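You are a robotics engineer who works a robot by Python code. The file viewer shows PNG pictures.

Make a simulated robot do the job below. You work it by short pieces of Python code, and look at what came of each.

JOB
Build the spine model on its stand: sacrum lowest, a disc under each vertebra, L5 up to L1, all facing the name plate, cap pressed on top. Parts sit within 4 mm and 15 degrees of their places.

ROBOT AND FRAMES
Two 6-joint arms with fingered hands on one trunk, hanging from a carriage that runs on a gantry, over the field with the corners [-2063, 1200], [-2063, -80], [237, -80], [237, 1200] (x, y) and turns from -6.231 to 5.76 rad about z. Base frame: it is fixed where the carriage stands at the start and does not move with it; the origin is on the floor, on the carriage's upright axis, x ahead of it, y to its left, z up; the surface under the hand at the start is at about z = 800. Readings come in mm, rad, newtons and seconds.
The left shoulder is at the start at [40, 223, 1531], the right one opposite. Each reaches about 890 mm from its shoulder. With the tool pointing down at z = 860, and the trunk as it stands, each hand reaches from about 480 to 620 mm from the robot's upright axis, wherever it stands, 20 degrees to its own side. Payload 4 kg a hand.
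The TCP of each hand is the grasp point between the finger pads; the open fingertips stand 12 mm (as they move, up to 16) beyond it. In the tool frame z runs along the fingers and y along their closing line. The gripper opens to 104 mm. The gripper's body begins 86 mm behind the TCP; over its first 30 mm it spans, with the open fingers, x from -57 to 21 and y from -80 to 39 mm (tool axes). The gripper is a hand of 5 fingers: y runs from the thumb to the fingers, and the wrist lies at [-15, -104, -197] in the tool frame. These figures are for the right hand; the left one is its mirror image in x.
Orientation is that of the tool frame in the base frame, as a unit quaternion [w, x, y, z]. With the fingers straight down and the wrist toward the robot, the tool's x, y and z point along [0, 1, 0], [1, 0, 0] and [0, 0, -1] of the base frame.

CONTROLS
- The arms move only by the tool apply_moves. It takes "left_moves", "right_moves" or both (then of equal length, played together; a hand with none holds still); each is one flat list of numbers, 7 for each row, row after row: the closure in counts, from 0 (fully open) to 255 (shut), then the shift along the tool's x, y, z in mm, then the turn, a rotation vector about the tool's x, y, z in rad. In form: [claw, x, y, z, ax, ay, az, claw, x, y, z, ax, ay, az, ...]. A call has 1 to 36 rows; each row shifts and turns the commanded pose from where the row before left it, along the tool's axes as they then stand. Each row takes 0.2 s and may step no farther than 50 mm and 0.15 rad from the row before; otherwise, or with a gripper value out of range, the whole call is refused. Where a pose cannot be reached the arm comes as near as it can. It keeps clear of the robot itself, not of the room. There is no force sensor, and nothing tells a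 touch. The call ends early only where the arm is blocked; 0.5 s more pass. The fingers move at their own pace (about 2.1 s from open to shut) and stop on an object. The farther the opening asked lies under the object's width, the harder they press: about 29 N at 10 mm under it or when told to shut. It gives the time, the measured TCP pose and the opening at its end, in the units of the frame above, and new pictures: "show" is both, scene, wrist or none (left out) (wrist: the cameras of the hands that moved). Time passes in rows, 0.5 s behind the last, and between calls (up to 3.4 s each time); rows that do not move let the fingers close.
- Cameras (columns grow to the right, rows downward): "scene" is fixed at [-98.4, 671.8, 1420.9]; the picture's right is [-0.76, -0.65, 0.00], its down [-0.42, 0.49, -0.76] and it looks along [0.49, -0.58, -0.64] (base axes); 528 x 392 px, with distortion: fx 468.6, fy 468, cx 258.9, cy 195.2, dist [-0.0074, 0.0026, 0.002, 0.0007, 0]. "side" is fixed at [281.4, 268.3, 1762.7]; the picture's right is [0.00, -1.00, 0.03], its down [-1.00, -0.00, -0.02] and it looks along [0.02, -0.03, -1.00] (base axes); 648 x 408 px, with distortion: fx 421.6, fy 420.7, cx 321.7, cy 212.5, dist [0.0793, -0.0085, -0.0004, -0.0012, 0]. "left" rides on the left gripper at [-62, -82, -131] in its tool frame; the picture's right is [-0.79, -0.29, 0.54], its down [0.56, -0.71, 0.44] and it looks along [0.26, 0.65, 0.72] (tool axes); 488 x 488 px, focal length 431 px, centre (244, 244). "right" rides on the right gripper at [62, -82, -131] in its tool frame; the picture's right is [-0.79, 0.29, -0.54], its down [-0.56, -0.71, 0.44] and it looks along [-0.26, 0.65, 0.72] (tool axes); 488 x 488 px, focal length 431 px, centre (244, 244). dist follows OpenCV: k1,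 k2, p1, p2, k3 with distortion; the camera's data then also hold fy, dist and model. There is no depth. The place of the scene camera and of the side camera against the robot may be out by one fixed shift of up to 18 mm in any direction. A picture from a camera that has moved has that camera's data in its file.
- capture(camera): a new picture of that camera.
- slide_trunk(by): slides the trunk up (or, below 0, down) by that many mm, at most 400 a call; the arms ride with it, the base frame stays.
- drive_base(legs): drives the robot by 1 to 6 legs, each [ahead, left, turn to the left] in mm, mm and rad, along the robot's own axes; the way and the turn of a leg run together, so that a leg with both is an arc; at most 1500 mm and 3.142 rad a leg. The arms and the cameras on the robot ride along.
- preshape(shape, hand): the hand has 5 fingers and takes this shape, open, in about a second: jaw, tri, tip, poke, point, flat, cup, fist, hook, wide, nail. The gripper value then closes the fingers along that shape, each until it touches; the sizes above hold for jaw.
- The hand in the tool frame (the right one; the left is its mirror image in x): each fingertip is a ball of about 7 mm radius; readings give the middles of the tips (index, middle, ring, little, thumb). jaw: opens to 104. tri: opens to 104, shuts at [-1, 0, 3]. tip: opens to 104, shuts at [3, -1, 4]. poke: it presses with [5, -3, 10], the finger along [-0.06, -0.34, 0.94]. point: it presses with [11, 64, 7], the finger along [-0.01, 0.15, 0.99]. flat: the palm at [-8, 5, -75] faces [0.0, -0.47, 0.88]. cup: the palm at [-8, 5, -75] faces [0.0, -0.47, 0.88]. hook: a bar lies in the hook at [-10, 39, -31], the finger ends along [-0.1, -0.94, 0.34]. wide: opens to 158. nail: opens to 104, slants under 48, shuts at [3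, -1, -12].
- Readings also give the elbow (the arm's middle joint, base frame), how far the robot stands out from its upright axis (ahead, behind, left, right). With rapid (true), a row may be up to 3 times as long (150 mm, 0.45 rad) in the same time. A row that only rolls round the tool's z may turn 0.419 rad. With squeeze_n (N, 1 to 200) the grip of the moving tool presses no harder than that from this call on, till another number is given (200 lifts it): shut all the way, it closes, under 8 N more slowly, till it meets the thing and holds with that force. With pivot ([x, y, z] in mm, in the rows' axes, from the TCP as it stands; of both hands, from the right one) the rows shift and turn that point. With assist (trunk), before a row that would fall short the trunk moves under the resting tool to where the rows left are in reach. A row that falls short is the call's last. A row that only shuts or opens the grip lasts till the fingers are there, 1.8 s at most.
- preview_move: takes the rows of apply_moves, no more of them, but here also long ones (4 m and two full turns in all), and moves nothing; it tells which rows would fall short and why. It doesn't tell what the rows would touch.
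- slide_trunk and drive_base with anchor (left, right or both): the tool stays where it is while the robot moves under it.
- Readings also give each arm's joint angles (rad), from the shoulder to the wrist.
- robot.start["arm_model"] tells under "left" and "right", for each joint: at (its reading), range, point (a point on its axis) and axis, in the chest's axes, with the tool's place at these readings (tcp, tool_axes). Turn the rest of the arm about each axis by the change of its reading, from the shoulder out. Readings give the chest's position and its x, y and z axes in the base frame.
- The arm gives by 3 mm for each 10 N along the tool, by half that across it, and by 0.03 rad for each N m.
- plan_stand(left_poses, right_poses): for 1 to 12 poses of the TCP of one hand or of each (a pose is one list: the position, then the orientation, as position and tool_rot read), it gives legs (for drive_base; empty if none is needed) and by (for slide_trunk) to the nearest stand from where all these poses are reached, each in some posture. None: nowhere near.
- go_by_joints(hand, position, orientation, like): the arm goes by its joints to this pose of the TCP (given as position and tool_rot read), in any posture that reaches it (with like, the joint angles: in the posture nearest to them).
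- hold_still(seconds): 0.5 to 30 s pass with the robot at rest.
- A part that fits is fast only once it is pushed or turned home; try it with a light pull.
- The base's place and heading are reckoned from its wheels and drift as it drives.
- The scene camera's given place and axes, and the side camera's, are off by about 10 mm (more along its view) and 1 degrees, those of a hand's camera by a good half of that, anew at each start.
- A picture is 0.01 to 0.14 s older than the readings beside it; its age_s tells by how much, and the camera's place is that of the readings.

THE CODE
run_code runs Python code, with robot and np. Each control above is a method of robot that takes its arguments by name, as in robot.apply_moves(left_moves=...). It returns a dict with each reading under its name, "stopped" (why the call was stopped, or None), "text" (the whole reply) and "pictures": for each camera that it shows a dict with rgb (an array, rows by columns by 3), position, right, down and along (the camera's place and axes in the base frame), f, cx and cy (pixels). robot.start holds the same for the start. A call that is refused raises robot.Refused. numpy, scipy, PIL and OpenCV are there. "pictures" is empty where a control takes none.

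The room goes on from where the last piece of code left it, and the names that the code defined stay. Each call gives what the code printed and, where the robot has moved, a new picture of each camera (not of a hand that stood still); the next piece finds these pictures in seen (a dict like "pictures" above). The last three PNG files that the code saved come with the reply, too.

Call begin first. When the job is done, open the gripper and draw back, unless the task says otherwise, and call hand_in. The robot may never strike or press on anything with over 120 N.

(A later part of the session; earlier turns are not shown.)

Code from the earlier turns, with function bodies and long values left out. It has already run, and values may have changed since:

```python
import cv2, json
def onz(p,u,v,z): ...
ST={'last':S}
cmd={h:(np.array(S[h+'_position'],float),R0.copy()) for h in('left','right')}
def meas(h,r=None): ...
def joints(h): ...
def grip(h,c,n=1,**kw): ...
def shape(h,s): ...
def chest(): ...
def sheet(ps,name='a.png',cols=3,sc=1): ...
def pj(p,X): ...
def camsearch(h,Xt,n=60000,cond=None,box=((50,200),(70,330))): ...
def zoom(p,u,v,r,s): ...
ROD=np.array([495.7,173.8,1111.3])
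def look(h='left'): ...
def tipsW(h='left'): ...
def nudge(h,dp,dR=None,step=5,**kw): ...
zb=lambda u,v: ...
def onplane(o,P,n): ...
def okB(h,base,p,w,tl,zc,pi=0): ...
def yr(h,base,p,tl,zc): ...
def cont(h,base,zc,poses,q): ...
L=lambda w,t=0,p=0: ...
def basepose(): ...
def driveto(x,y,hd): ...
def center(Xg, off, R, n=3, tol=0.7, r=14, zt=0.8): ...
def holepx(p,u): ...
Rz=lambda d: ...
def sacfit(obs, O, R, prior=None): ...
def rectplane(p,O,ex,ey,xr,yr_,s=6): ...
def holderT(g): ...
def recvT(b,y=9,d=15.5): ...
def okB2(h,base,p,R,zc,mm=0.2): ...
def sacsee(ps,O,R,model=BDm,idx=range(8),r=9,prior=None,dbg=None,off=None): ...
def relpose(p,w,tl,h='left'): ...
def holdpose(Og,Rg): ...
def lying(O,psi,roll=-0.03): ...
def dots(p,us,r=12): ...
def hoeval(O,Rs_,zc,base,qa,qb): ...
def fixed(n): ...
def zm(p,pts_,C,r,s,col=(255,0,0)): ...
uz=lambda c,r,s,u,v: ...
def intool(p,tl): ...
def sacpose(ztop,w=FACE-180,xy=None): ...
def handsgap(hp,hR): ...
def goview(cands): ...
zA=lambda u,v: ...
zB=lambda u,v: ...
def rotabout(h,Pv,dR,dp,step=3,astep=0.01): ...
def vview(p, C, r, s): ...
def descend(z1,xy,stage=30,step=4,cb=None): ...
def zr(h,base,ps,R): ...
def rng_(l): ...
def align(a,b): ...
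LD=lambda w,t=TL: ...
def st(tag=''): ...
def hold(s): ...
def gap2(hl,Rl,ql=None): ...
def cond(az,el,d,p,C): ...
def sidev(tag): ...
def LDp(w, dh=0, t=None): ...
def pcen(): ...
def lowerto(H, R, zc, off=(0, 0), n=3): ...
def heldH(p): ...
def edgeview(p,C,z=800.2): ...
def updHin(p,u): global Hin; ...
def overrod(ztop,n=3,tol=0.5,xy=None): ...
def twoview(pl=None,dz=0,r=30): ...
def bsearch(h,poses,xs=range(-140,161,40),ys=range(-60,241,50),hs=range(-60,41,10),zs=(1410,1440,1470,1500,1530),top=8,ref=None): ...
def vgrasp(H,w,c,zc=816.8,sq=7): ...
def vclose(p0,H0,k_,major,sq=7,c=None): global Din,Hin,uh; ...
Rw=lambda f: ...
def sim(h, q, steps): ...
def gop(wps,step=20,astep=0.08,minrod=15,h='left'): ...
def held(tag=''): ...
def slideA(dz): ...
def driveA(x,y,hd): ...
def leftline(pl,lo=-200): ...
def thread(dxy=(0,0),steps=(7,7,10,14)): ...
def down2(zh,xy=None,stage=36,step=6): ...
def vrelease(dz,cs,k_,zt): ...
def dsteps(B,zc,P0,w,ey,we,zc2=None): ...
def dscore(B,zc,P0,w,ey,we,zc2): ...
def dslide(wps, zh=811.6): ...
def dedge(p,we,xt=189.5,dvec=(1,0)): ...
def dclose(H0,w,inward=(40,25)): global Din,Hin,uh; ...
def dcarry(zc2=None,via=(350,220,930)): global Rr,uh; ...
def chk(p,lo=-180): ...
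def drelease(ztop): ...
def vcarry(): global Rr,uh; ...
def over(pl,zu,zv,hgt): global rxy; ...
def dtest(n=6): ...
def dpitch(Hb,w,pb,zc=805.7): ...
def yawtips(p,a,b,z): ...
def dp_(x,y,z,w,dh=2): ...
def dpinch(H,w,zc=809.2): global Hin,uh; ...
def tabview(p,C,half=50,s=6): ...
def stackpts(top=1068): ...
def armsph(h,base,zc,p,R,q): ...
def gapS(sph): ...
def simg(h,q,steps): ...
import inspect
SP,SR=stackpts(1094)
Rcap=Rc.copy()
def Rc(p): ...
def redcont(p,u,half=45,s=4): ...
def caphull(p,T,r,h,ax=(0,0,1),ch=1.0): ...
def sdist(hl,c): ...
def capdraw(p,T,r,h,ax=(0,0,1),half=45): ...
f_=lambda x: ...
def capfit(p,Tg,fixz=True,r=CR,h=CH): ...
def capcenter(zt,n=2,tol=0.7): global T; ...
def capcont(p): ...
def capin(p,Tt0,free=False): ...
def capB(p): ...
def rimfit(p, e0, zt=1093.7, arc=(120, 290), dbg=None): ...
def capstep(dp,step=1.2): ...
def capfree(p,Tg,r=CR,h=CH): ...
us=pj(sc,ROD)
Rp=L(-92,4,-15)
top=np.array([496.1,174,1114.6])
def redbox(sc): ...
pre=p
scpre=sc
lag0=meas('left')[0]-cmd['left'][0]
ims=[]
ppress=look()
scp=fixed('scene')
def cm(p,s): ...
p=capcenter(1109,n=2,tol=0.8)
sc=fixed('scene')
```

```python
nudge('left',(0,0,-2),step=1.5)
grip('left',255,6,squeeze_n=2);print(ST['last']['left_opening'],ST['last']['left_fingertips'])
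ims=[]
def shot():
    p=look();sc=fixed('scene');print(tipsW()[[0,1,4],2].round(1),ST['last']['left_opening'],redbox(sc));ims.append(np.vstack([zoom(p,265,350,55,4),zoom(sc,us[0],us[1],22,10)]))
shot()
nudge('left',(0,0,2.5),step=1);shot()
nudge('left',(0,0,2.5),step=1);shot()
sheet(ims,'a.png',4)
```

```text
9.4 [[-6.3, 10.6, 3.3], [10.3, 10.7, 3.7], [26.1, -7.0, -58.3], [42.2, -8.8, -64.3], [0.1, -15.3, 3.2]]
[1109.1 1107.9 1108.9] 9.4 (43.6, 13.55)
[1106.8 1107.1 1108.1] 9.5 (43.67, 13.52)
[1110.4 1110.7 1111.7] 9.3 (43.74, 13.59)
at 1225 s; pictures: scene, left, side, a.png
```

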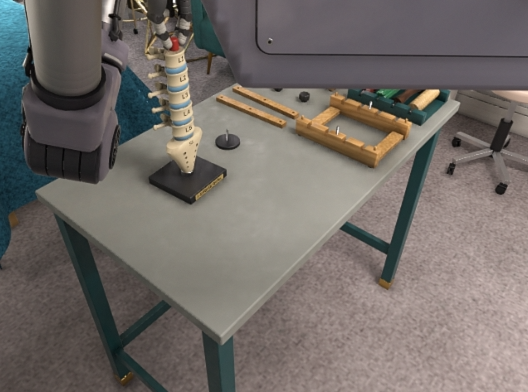

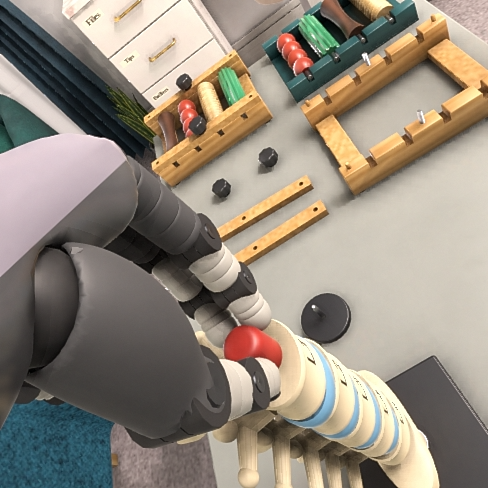

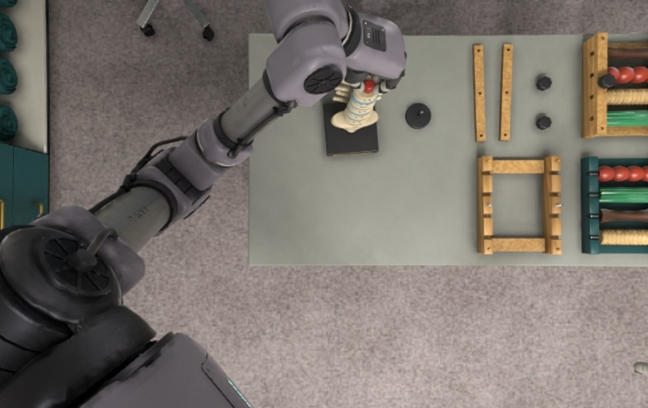

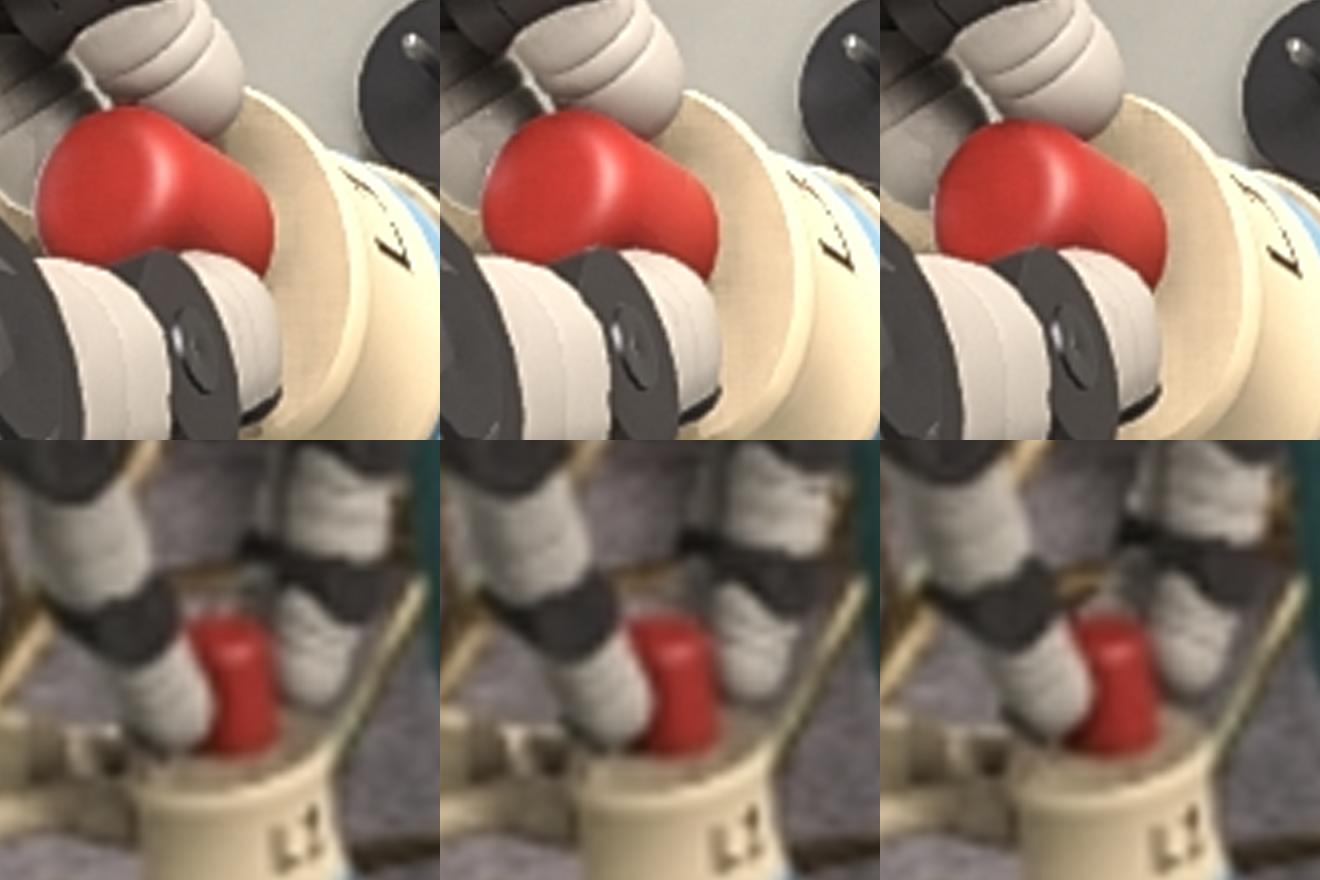

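```python
ims=ims[:1]
nudge('left',(0,0,2.2),step=1);shot()
grip('left',200,2);grip('left',150,2,squeeze_n=7);shot()
nudge('left',(0,0,30),step=5);shot()
sheet(ims,'a.png',4);print(capfree(look(),top))
```

```text
[1112.6 1112.9 1113.9] 9.2 (43.73, 13.98)
[1114.8 1114.4 1116.1] 39.6 (43.55, 14.36)
[1142.5 1142.2 1143.8] 39.6 (43.56, 14.31)
(array([ 496.48916049,  174.2572992 , 1113.94433072]), np.float64(0.13863049732604793))
at 1230 s; pictures: scene, left, side, a.png
```

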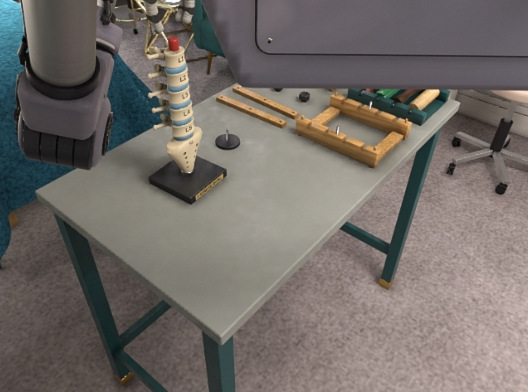

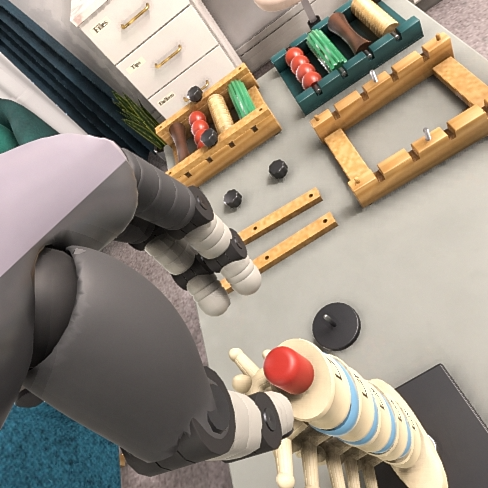

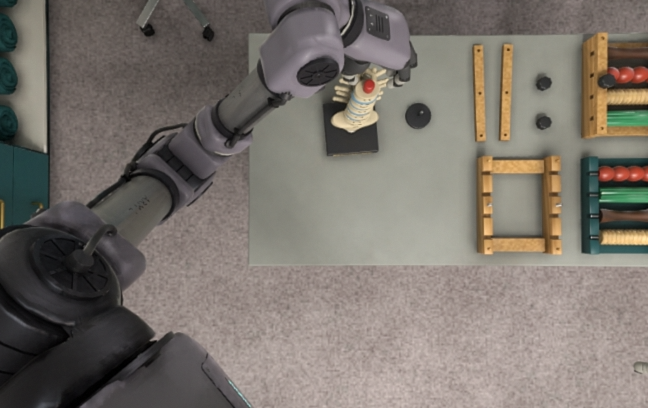

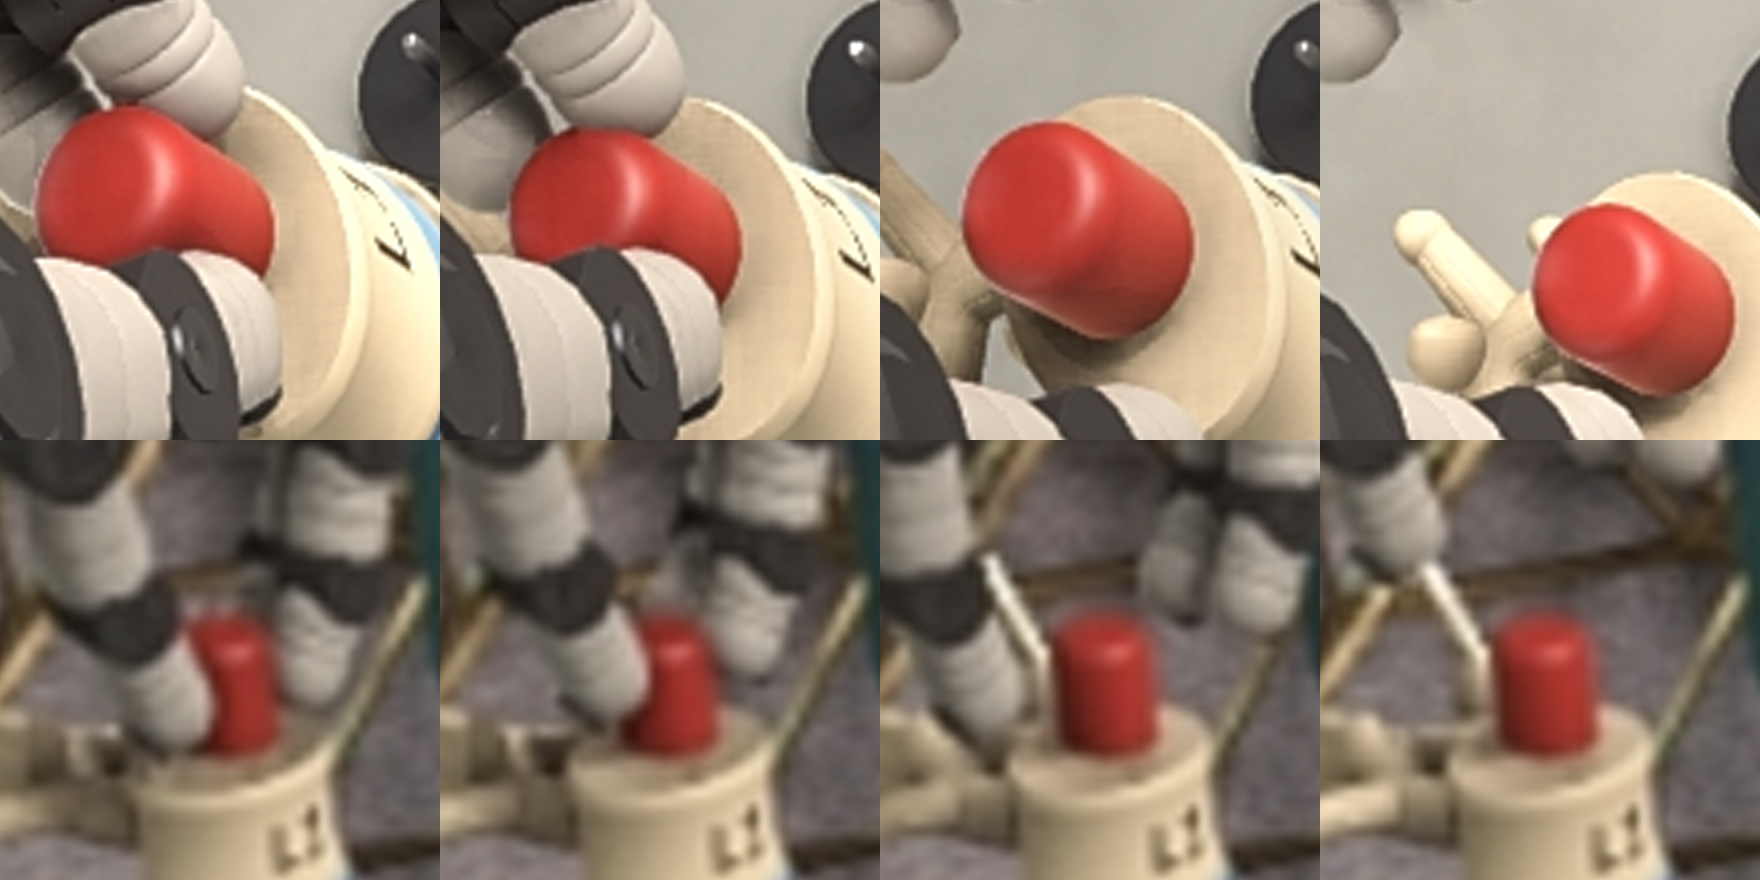

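```python
gop([(np.array([545,174,1147.]),None),(np.array([620,190,1147.]),None)],step=12,minrod=-5)
grip('left',0,3)
gop([(np.array([622,300,1090.]),L(-88,3,-5))],step=15,minrod=10);v1=look()
gop([(np.array([612,340,1010.]),L(-92,3,-12))],step=15,minrod=10);v2=look()
sc=fixed('scene');sd=fixed('side');c=pj(sc,np.r_[ROD[:2],960]);c2=pj(sd,np.r_[ROD[:2],980])
sheet([zoom(sc,c[0],c[1],95,5),zoom(sd,c2[0],c2[1],60,8)],'a.png',2)
sheet([cv2.resize(v1['rgb'],None,fx=2,fy=2,interpolation=cv2.INTER_CUBIC),cv2.resize(v2['rgb'],None,fx=2,fy=2,interpolation=cv2.INTER_CUBIC)],'b.png',2)
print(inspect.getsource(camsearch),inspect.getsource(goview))
```

```text
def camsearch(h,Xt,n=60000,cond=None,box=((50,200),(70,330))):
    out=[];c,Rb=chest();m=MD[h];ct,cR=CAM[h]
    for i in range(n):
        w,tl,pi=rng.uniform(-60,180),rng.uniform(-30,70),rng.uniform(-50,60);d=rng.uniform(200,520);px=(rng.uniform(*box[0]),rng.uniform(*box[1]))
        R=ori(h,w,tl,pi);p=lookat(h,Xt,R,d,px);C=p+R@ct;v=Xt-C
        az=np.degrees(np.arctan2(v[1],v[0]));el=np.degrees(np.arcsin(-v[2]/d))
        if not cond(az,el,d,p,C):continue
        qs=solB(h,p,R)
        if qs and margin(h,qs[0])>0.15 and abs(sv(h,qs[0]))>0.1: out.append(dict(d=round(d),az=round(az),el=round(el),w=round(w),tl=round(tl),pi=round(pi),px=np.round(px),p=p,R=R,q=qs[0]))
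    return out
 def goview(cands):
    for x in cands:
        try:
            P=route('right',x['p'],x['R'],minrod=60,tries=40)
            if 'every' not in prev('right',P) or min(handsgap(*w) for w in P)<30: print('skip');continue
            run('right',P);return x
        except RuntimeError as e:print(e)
at 1242 s; pictures: scene, left, side, a.png, b.png
```

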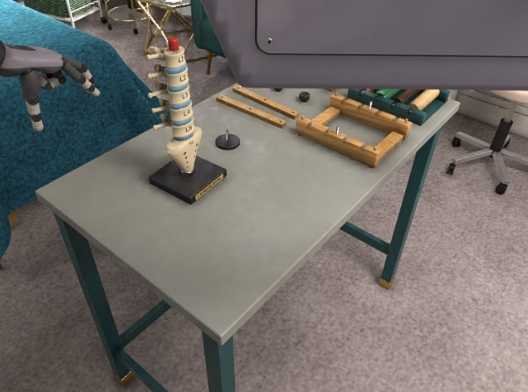

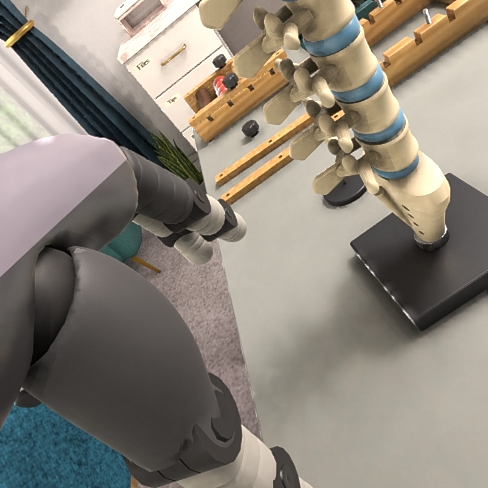

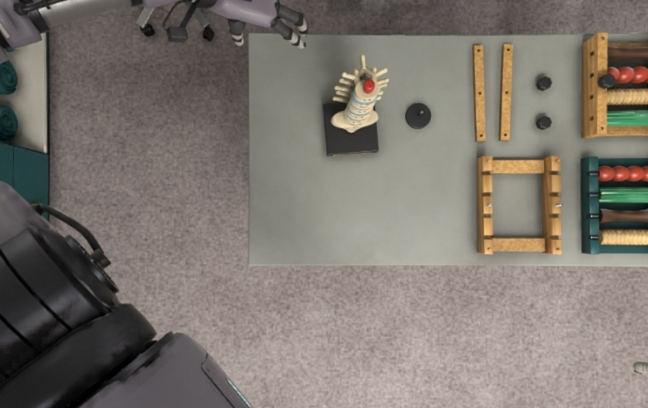

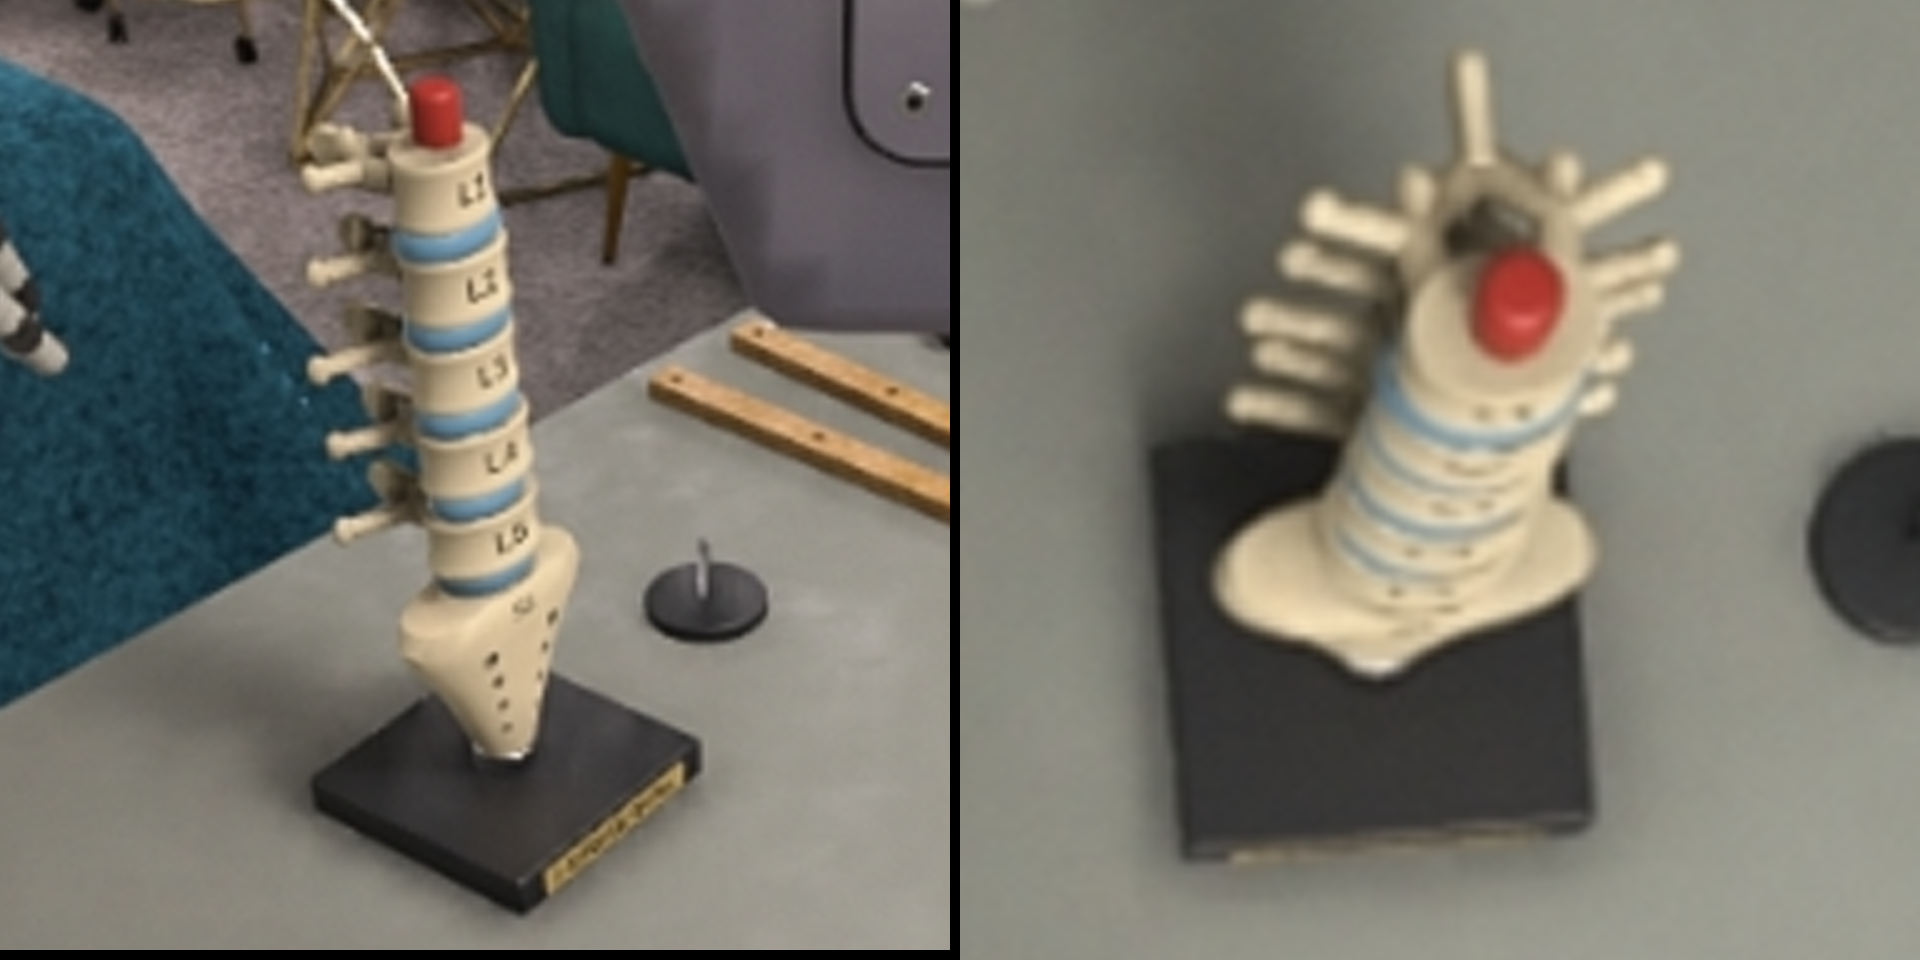

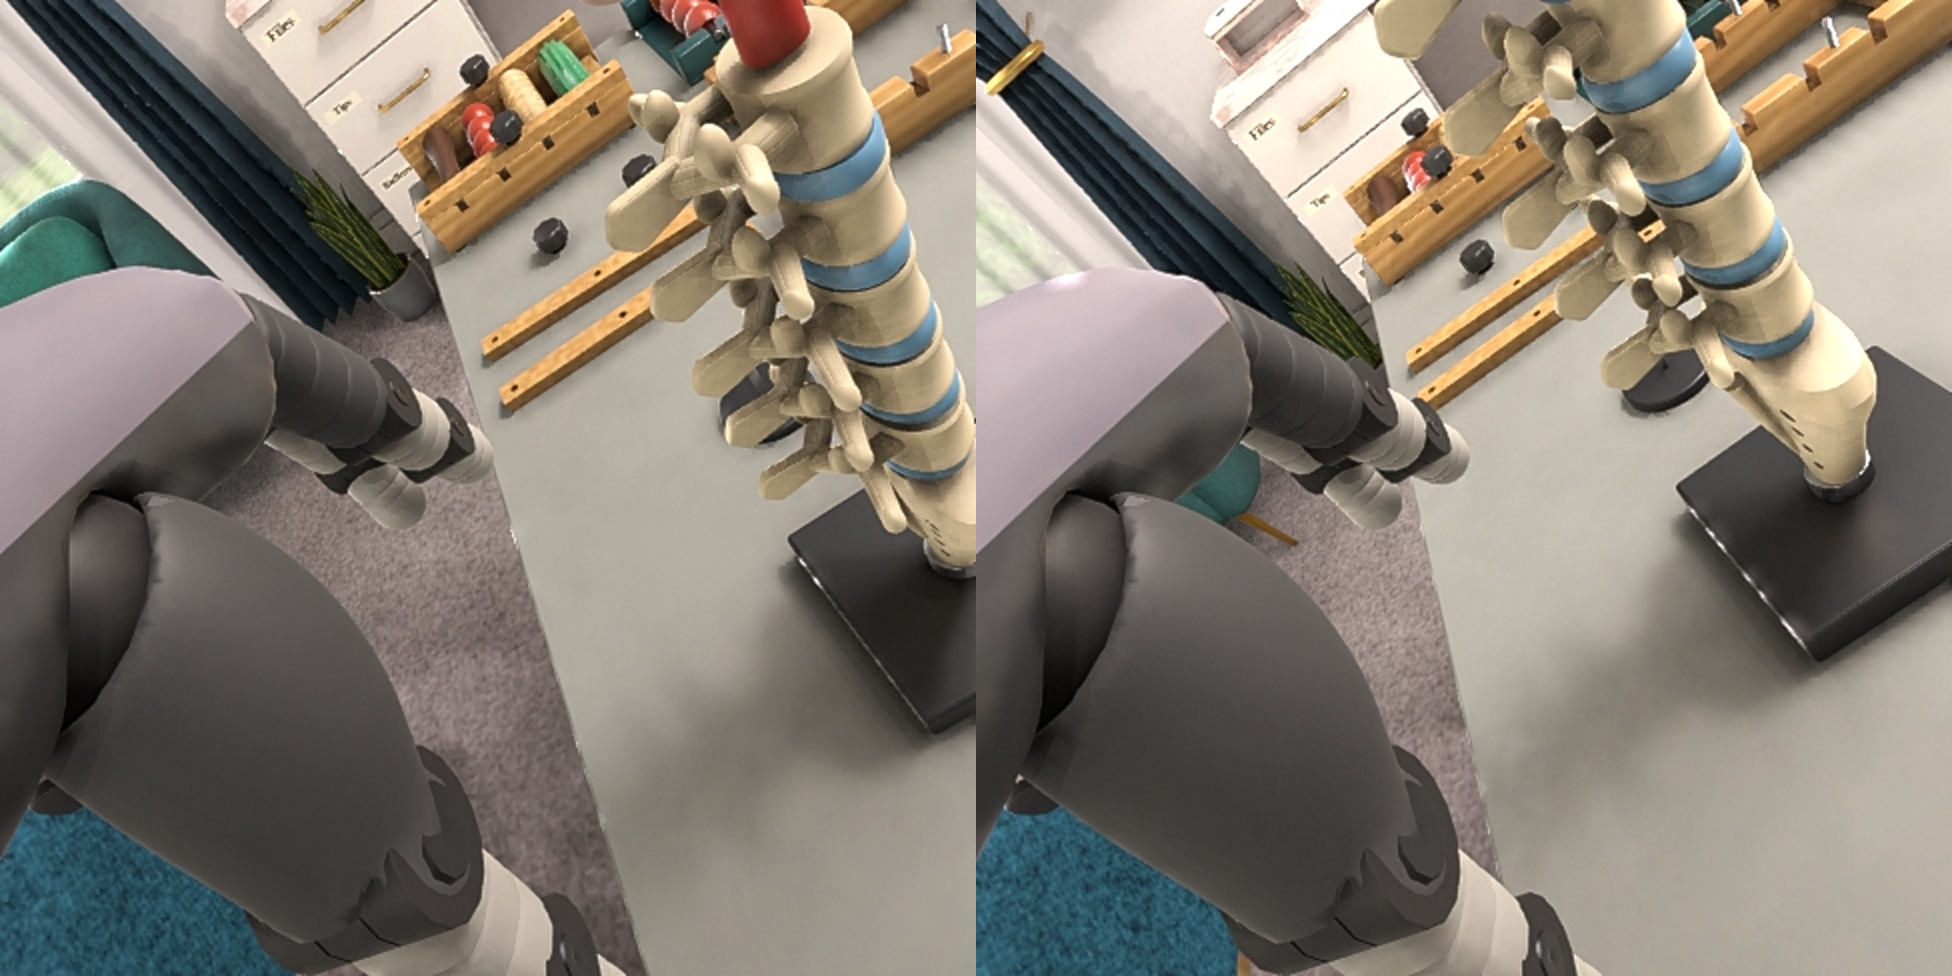

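```python
Bb=np.array(basepose());zz=chest()[0][2];Rf=L(-88,3,3);pf=np.array([600,410,980.])
o,q=simg('left',joints('left'),[(Bb,zz,cmd['left'][0],cmd['left'][1]),(Bb,zz,pf,Rf)]);print(o.ravel())
if -o[6,0]<755 and o[1,0]>0.2 and o[2,0]>0.15 and o[0,0]>-0.002: gop([(pf,Rf)],step=12,minrod=40)
hold(2)
sd2=fixed('side');sc2=fixed('scene')
cz=lambda x,y:(c2[0]+((x-960)/8-60),c2[1]+(y/8-60))
def ang(a,b,z):
    A,B_=onz(sd,*cz(*a),z),onz(sd,*cz(*b),z);d=A-B_;return round(float(np.degrees(np.arctan2(d[1],d[0]))),1)
pl=ang((1185,858),(1592,826),803)
print('plate edge',pl,{k:round(ang(a,b,z)-pl,1) for k,a,b,z in (('L1',(1320,212),(1650,178),1083),('L2',(1297,262),(1660,256),1047),('L3',(1258,317),(1648,293),1011),('L4',(1268,355),(1618,354),975),('L5',(1243,402),(1600,395),939),('S',(1215,575),(1598,545),908))})
s0=robot.start['pictures']['side']['rgb']
sheet([cv2.resize(x[20:280,235:648],None,fx=2.2,fy=2.2,interpolation=cv2.INTER_CUBIC) for x in (s0,sd2['rgb'])],'a.png',2)
print(ST['last']['left_opening'],ST['last']['right_opening'],meas('left')[0].round(),meas('right')[0].round(),redbox(sc2))
```

```text
[  -0.      0.59    0.14    1.19  133.32  241.14 -786.17]
plate edge 94.8 {'L1': 1.5, 'L2': -3.4, 'L3': -0.8, 'L4': -4.1, 'L5': -3.2, 'S': 0.1}
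98.0 103.5 [ 610.  342. 1010.] [ 128. -220. 1177.] (43.5, 14.47)
at 1244 s; pictures: scene, side, a.png
```

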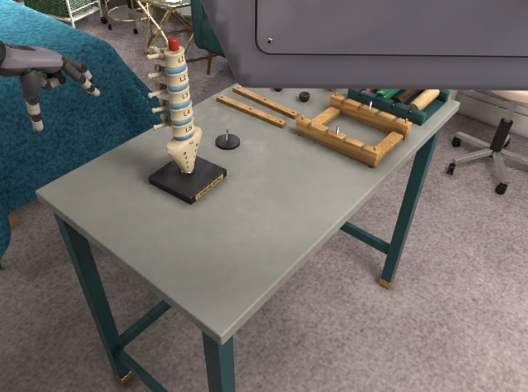

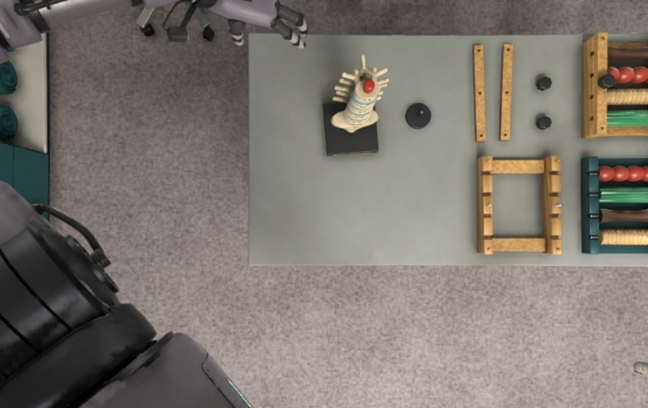

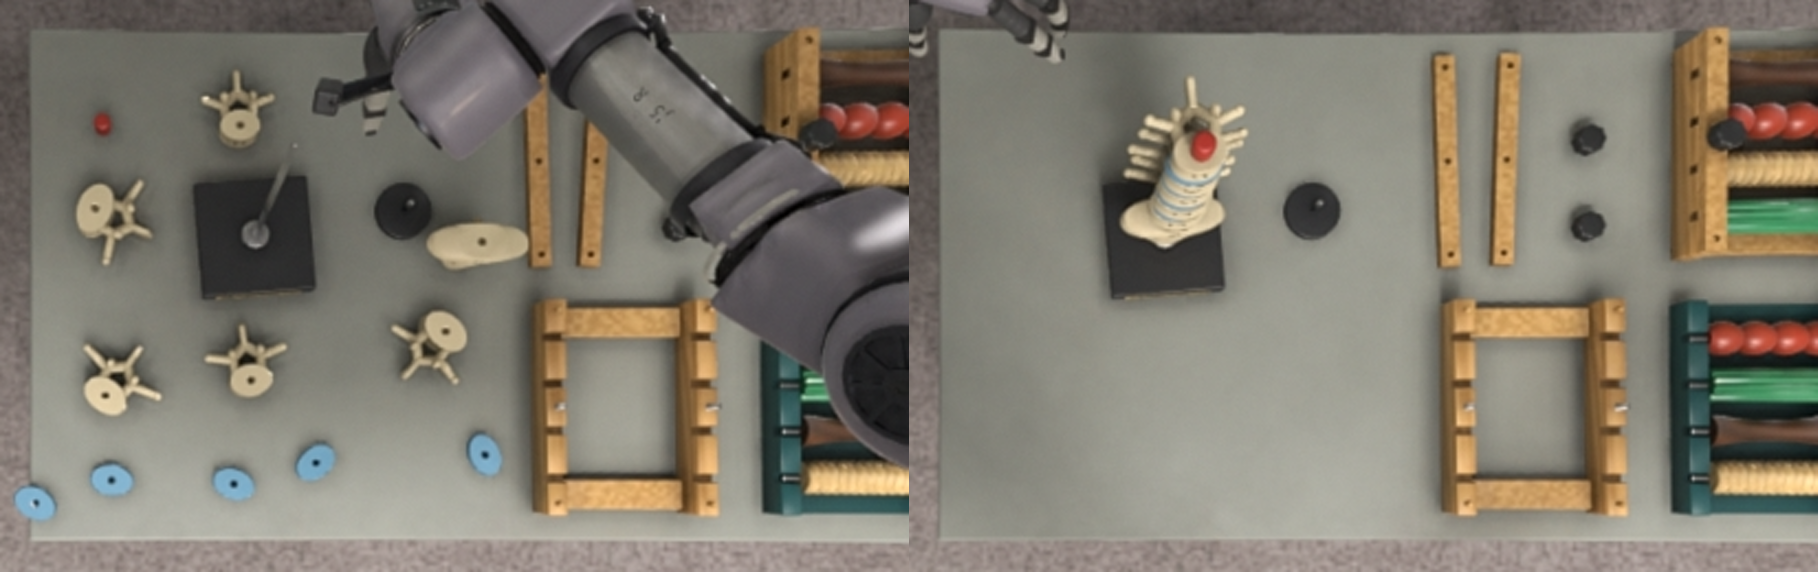

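```python
Rf=L(-90,3,-6);pf=np.array([648,345,1010.])
o,q=simg('left',joints('left'),[(Bb,zz,cmd['left'][0],cmd['left'][1]),(Bb,zz,pf,Rf)]);print(o.ravel())
if -o[6,0]<760 and o[1,0]>0.2 and o[2,0]>0.15 and o[0,0]>-0.002: gop([(pf,Rf)],step=10,minrod=40)
hold(2);tw=tipsW();print(meas('left')[0].round(),'tip gap',min((np.linalg.norm(SP-c_,axis=1)-SR).min()-7 for c_ in tw).round(),ST['last']['left_opening'])
sc2=fixed('scene');c=pj(sc2,np.r_[ROD[:2],960]);sheet([zoom(sc2,c[0],c[1],95,4)],'a.png',1);print(redbox(sc2))
```

```text
[  -0.      0.76    0.21    1.06  131.24  273.12 -765.46]
[ 610.  342. 1010.] tip gap 86.0 98.0
(43.49, 14.47)
at 1246 s; pictures: scene, side, a.png
```

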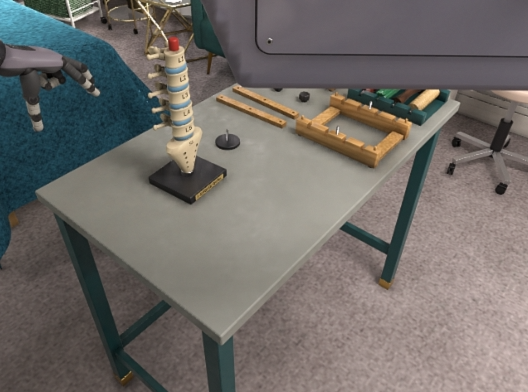

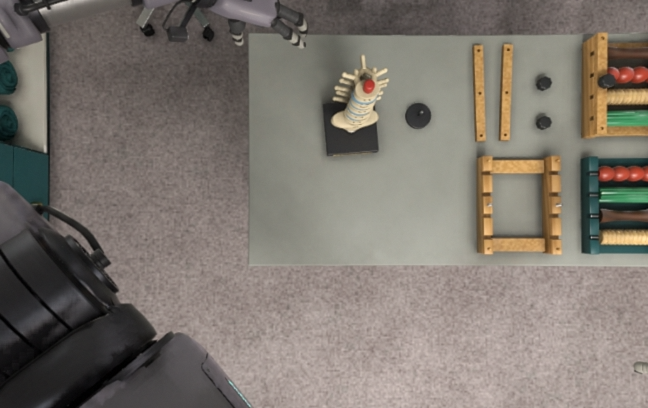

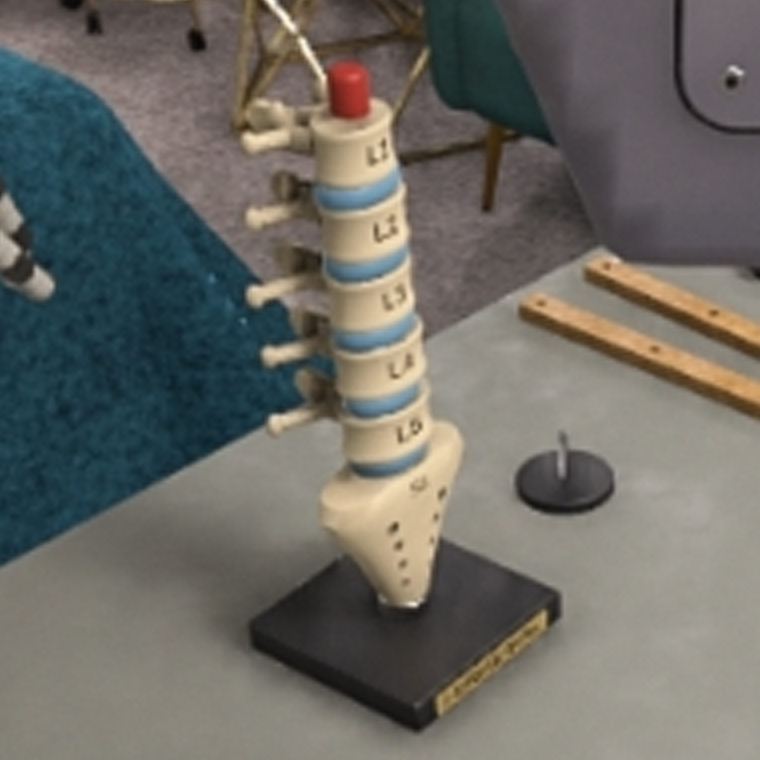

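```python
best=None
for pf in ([655,330,1020],[660,320,1030],[650,335,1000]):
  for pt in (5,12):
    for w in (-88,-78):
        Rf=L(w,3,pt);o,q=simg('left',joints('left'),[(Bb,zz,cmd['left'][0],cmd['left'][1]),(Bb,zz,np.array(pf,float),Rf)]);o=o.ravel()
        tw=np.array(pf)+np.array(ST['last']['left_fingertips'])@Rf.T;g=min((np.linalg.norm(SP-c_,axis=1)-SR).min()-7 for c_ in tw)
        print(pf,pt,w,o,round(g))
        if -o[6]<=760 and o[1]>0.2 and o[2]>0.15 and o[0]>-0.002 and (best is None or g>best[0]):best=(g,np.array(pf,float),Rf)
if best and best[0]>95: gop([(best[1],best[2])],step=10,minrod=40)
hold(1);print(meas('left')[0].round(),'tip gap',min((np.linalg.norm(SP-c_,axis=1)-SR).min()-7 for c_ in tipsW()).round(),redbox(fixed('scene')))
```

```text
[655, 330, 1020] 5 -88 [  -0.      0.73    0.22    0.9   126.8   275.67 -760.39] 118
[655, 330, 1020] 5 -78 [  -0.      0.71    0.21    0.91  127.51  275.47 -763.72] 125
[655, 330, 1020] 12 -88 [  -0.      0.61    0.22    0.8   124.72  275.12 -760.64] 118
[655, 330, 1020] 12 -78 [  -0.      0.68    0.21    0.81  125.69  274.89 -763.06] 125
[660, 320, 1030] 5 -88 [  -0.      0.73    0.22    0.88  126.16  278.17 -758.89] 115
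[660, 320, 1030] 5 -78 [  -0.      0.71    0.21    0.89  126.87  277.97 -762.26] 122
[660, 320, 1030] 12 -88 [  -0.      0.57    0.22    0.78  124.08  277.12 -759.42] 115
[660, 320, 1030] 12 -78 [  -0.      0.63    0.21    0.79  125.15  276.89 -761.88] 122
[650, 335, 1000] 5 -88 [  -0.      0.74    0.22    0.87  126.41  260.4  -759.98] 117
[650, 335, 1000] 5 -78 [  -0.      0.72    0.22    0.88  127.12  260.4  -763.31] 124
[650, 335, 1000] 12 -88 [  -0.      0.64    0.22    0.78  123.93  256.97 -760.31] 118
[650, 335, 1000] 12 -78 [  -0.      0.71    0.22    0.79  125.39  256.97 -762.74] 125
[ 648.  335. 1000.] tip gap 115.0 (43.48, 14.49)
at 1248 s; pictures: scene, left, side
```

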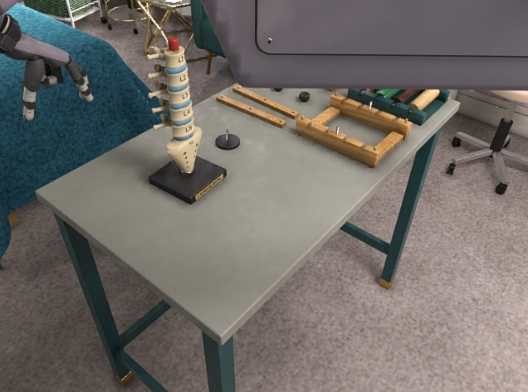

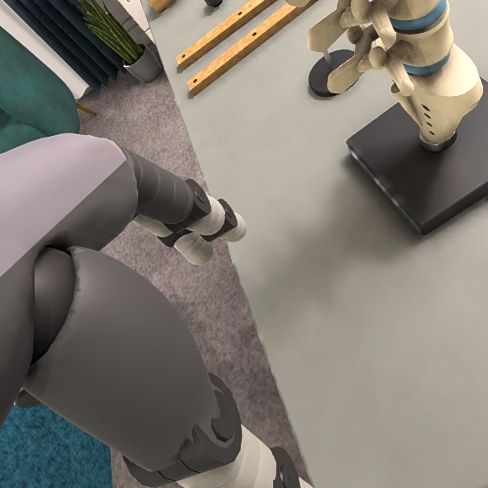

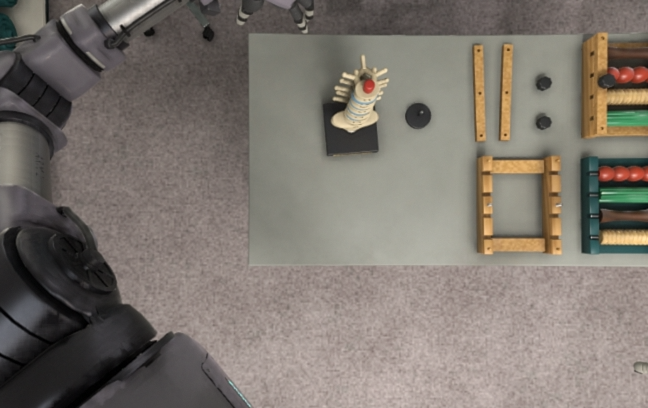

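Request:
hand_in()

```text
Handed in.
```

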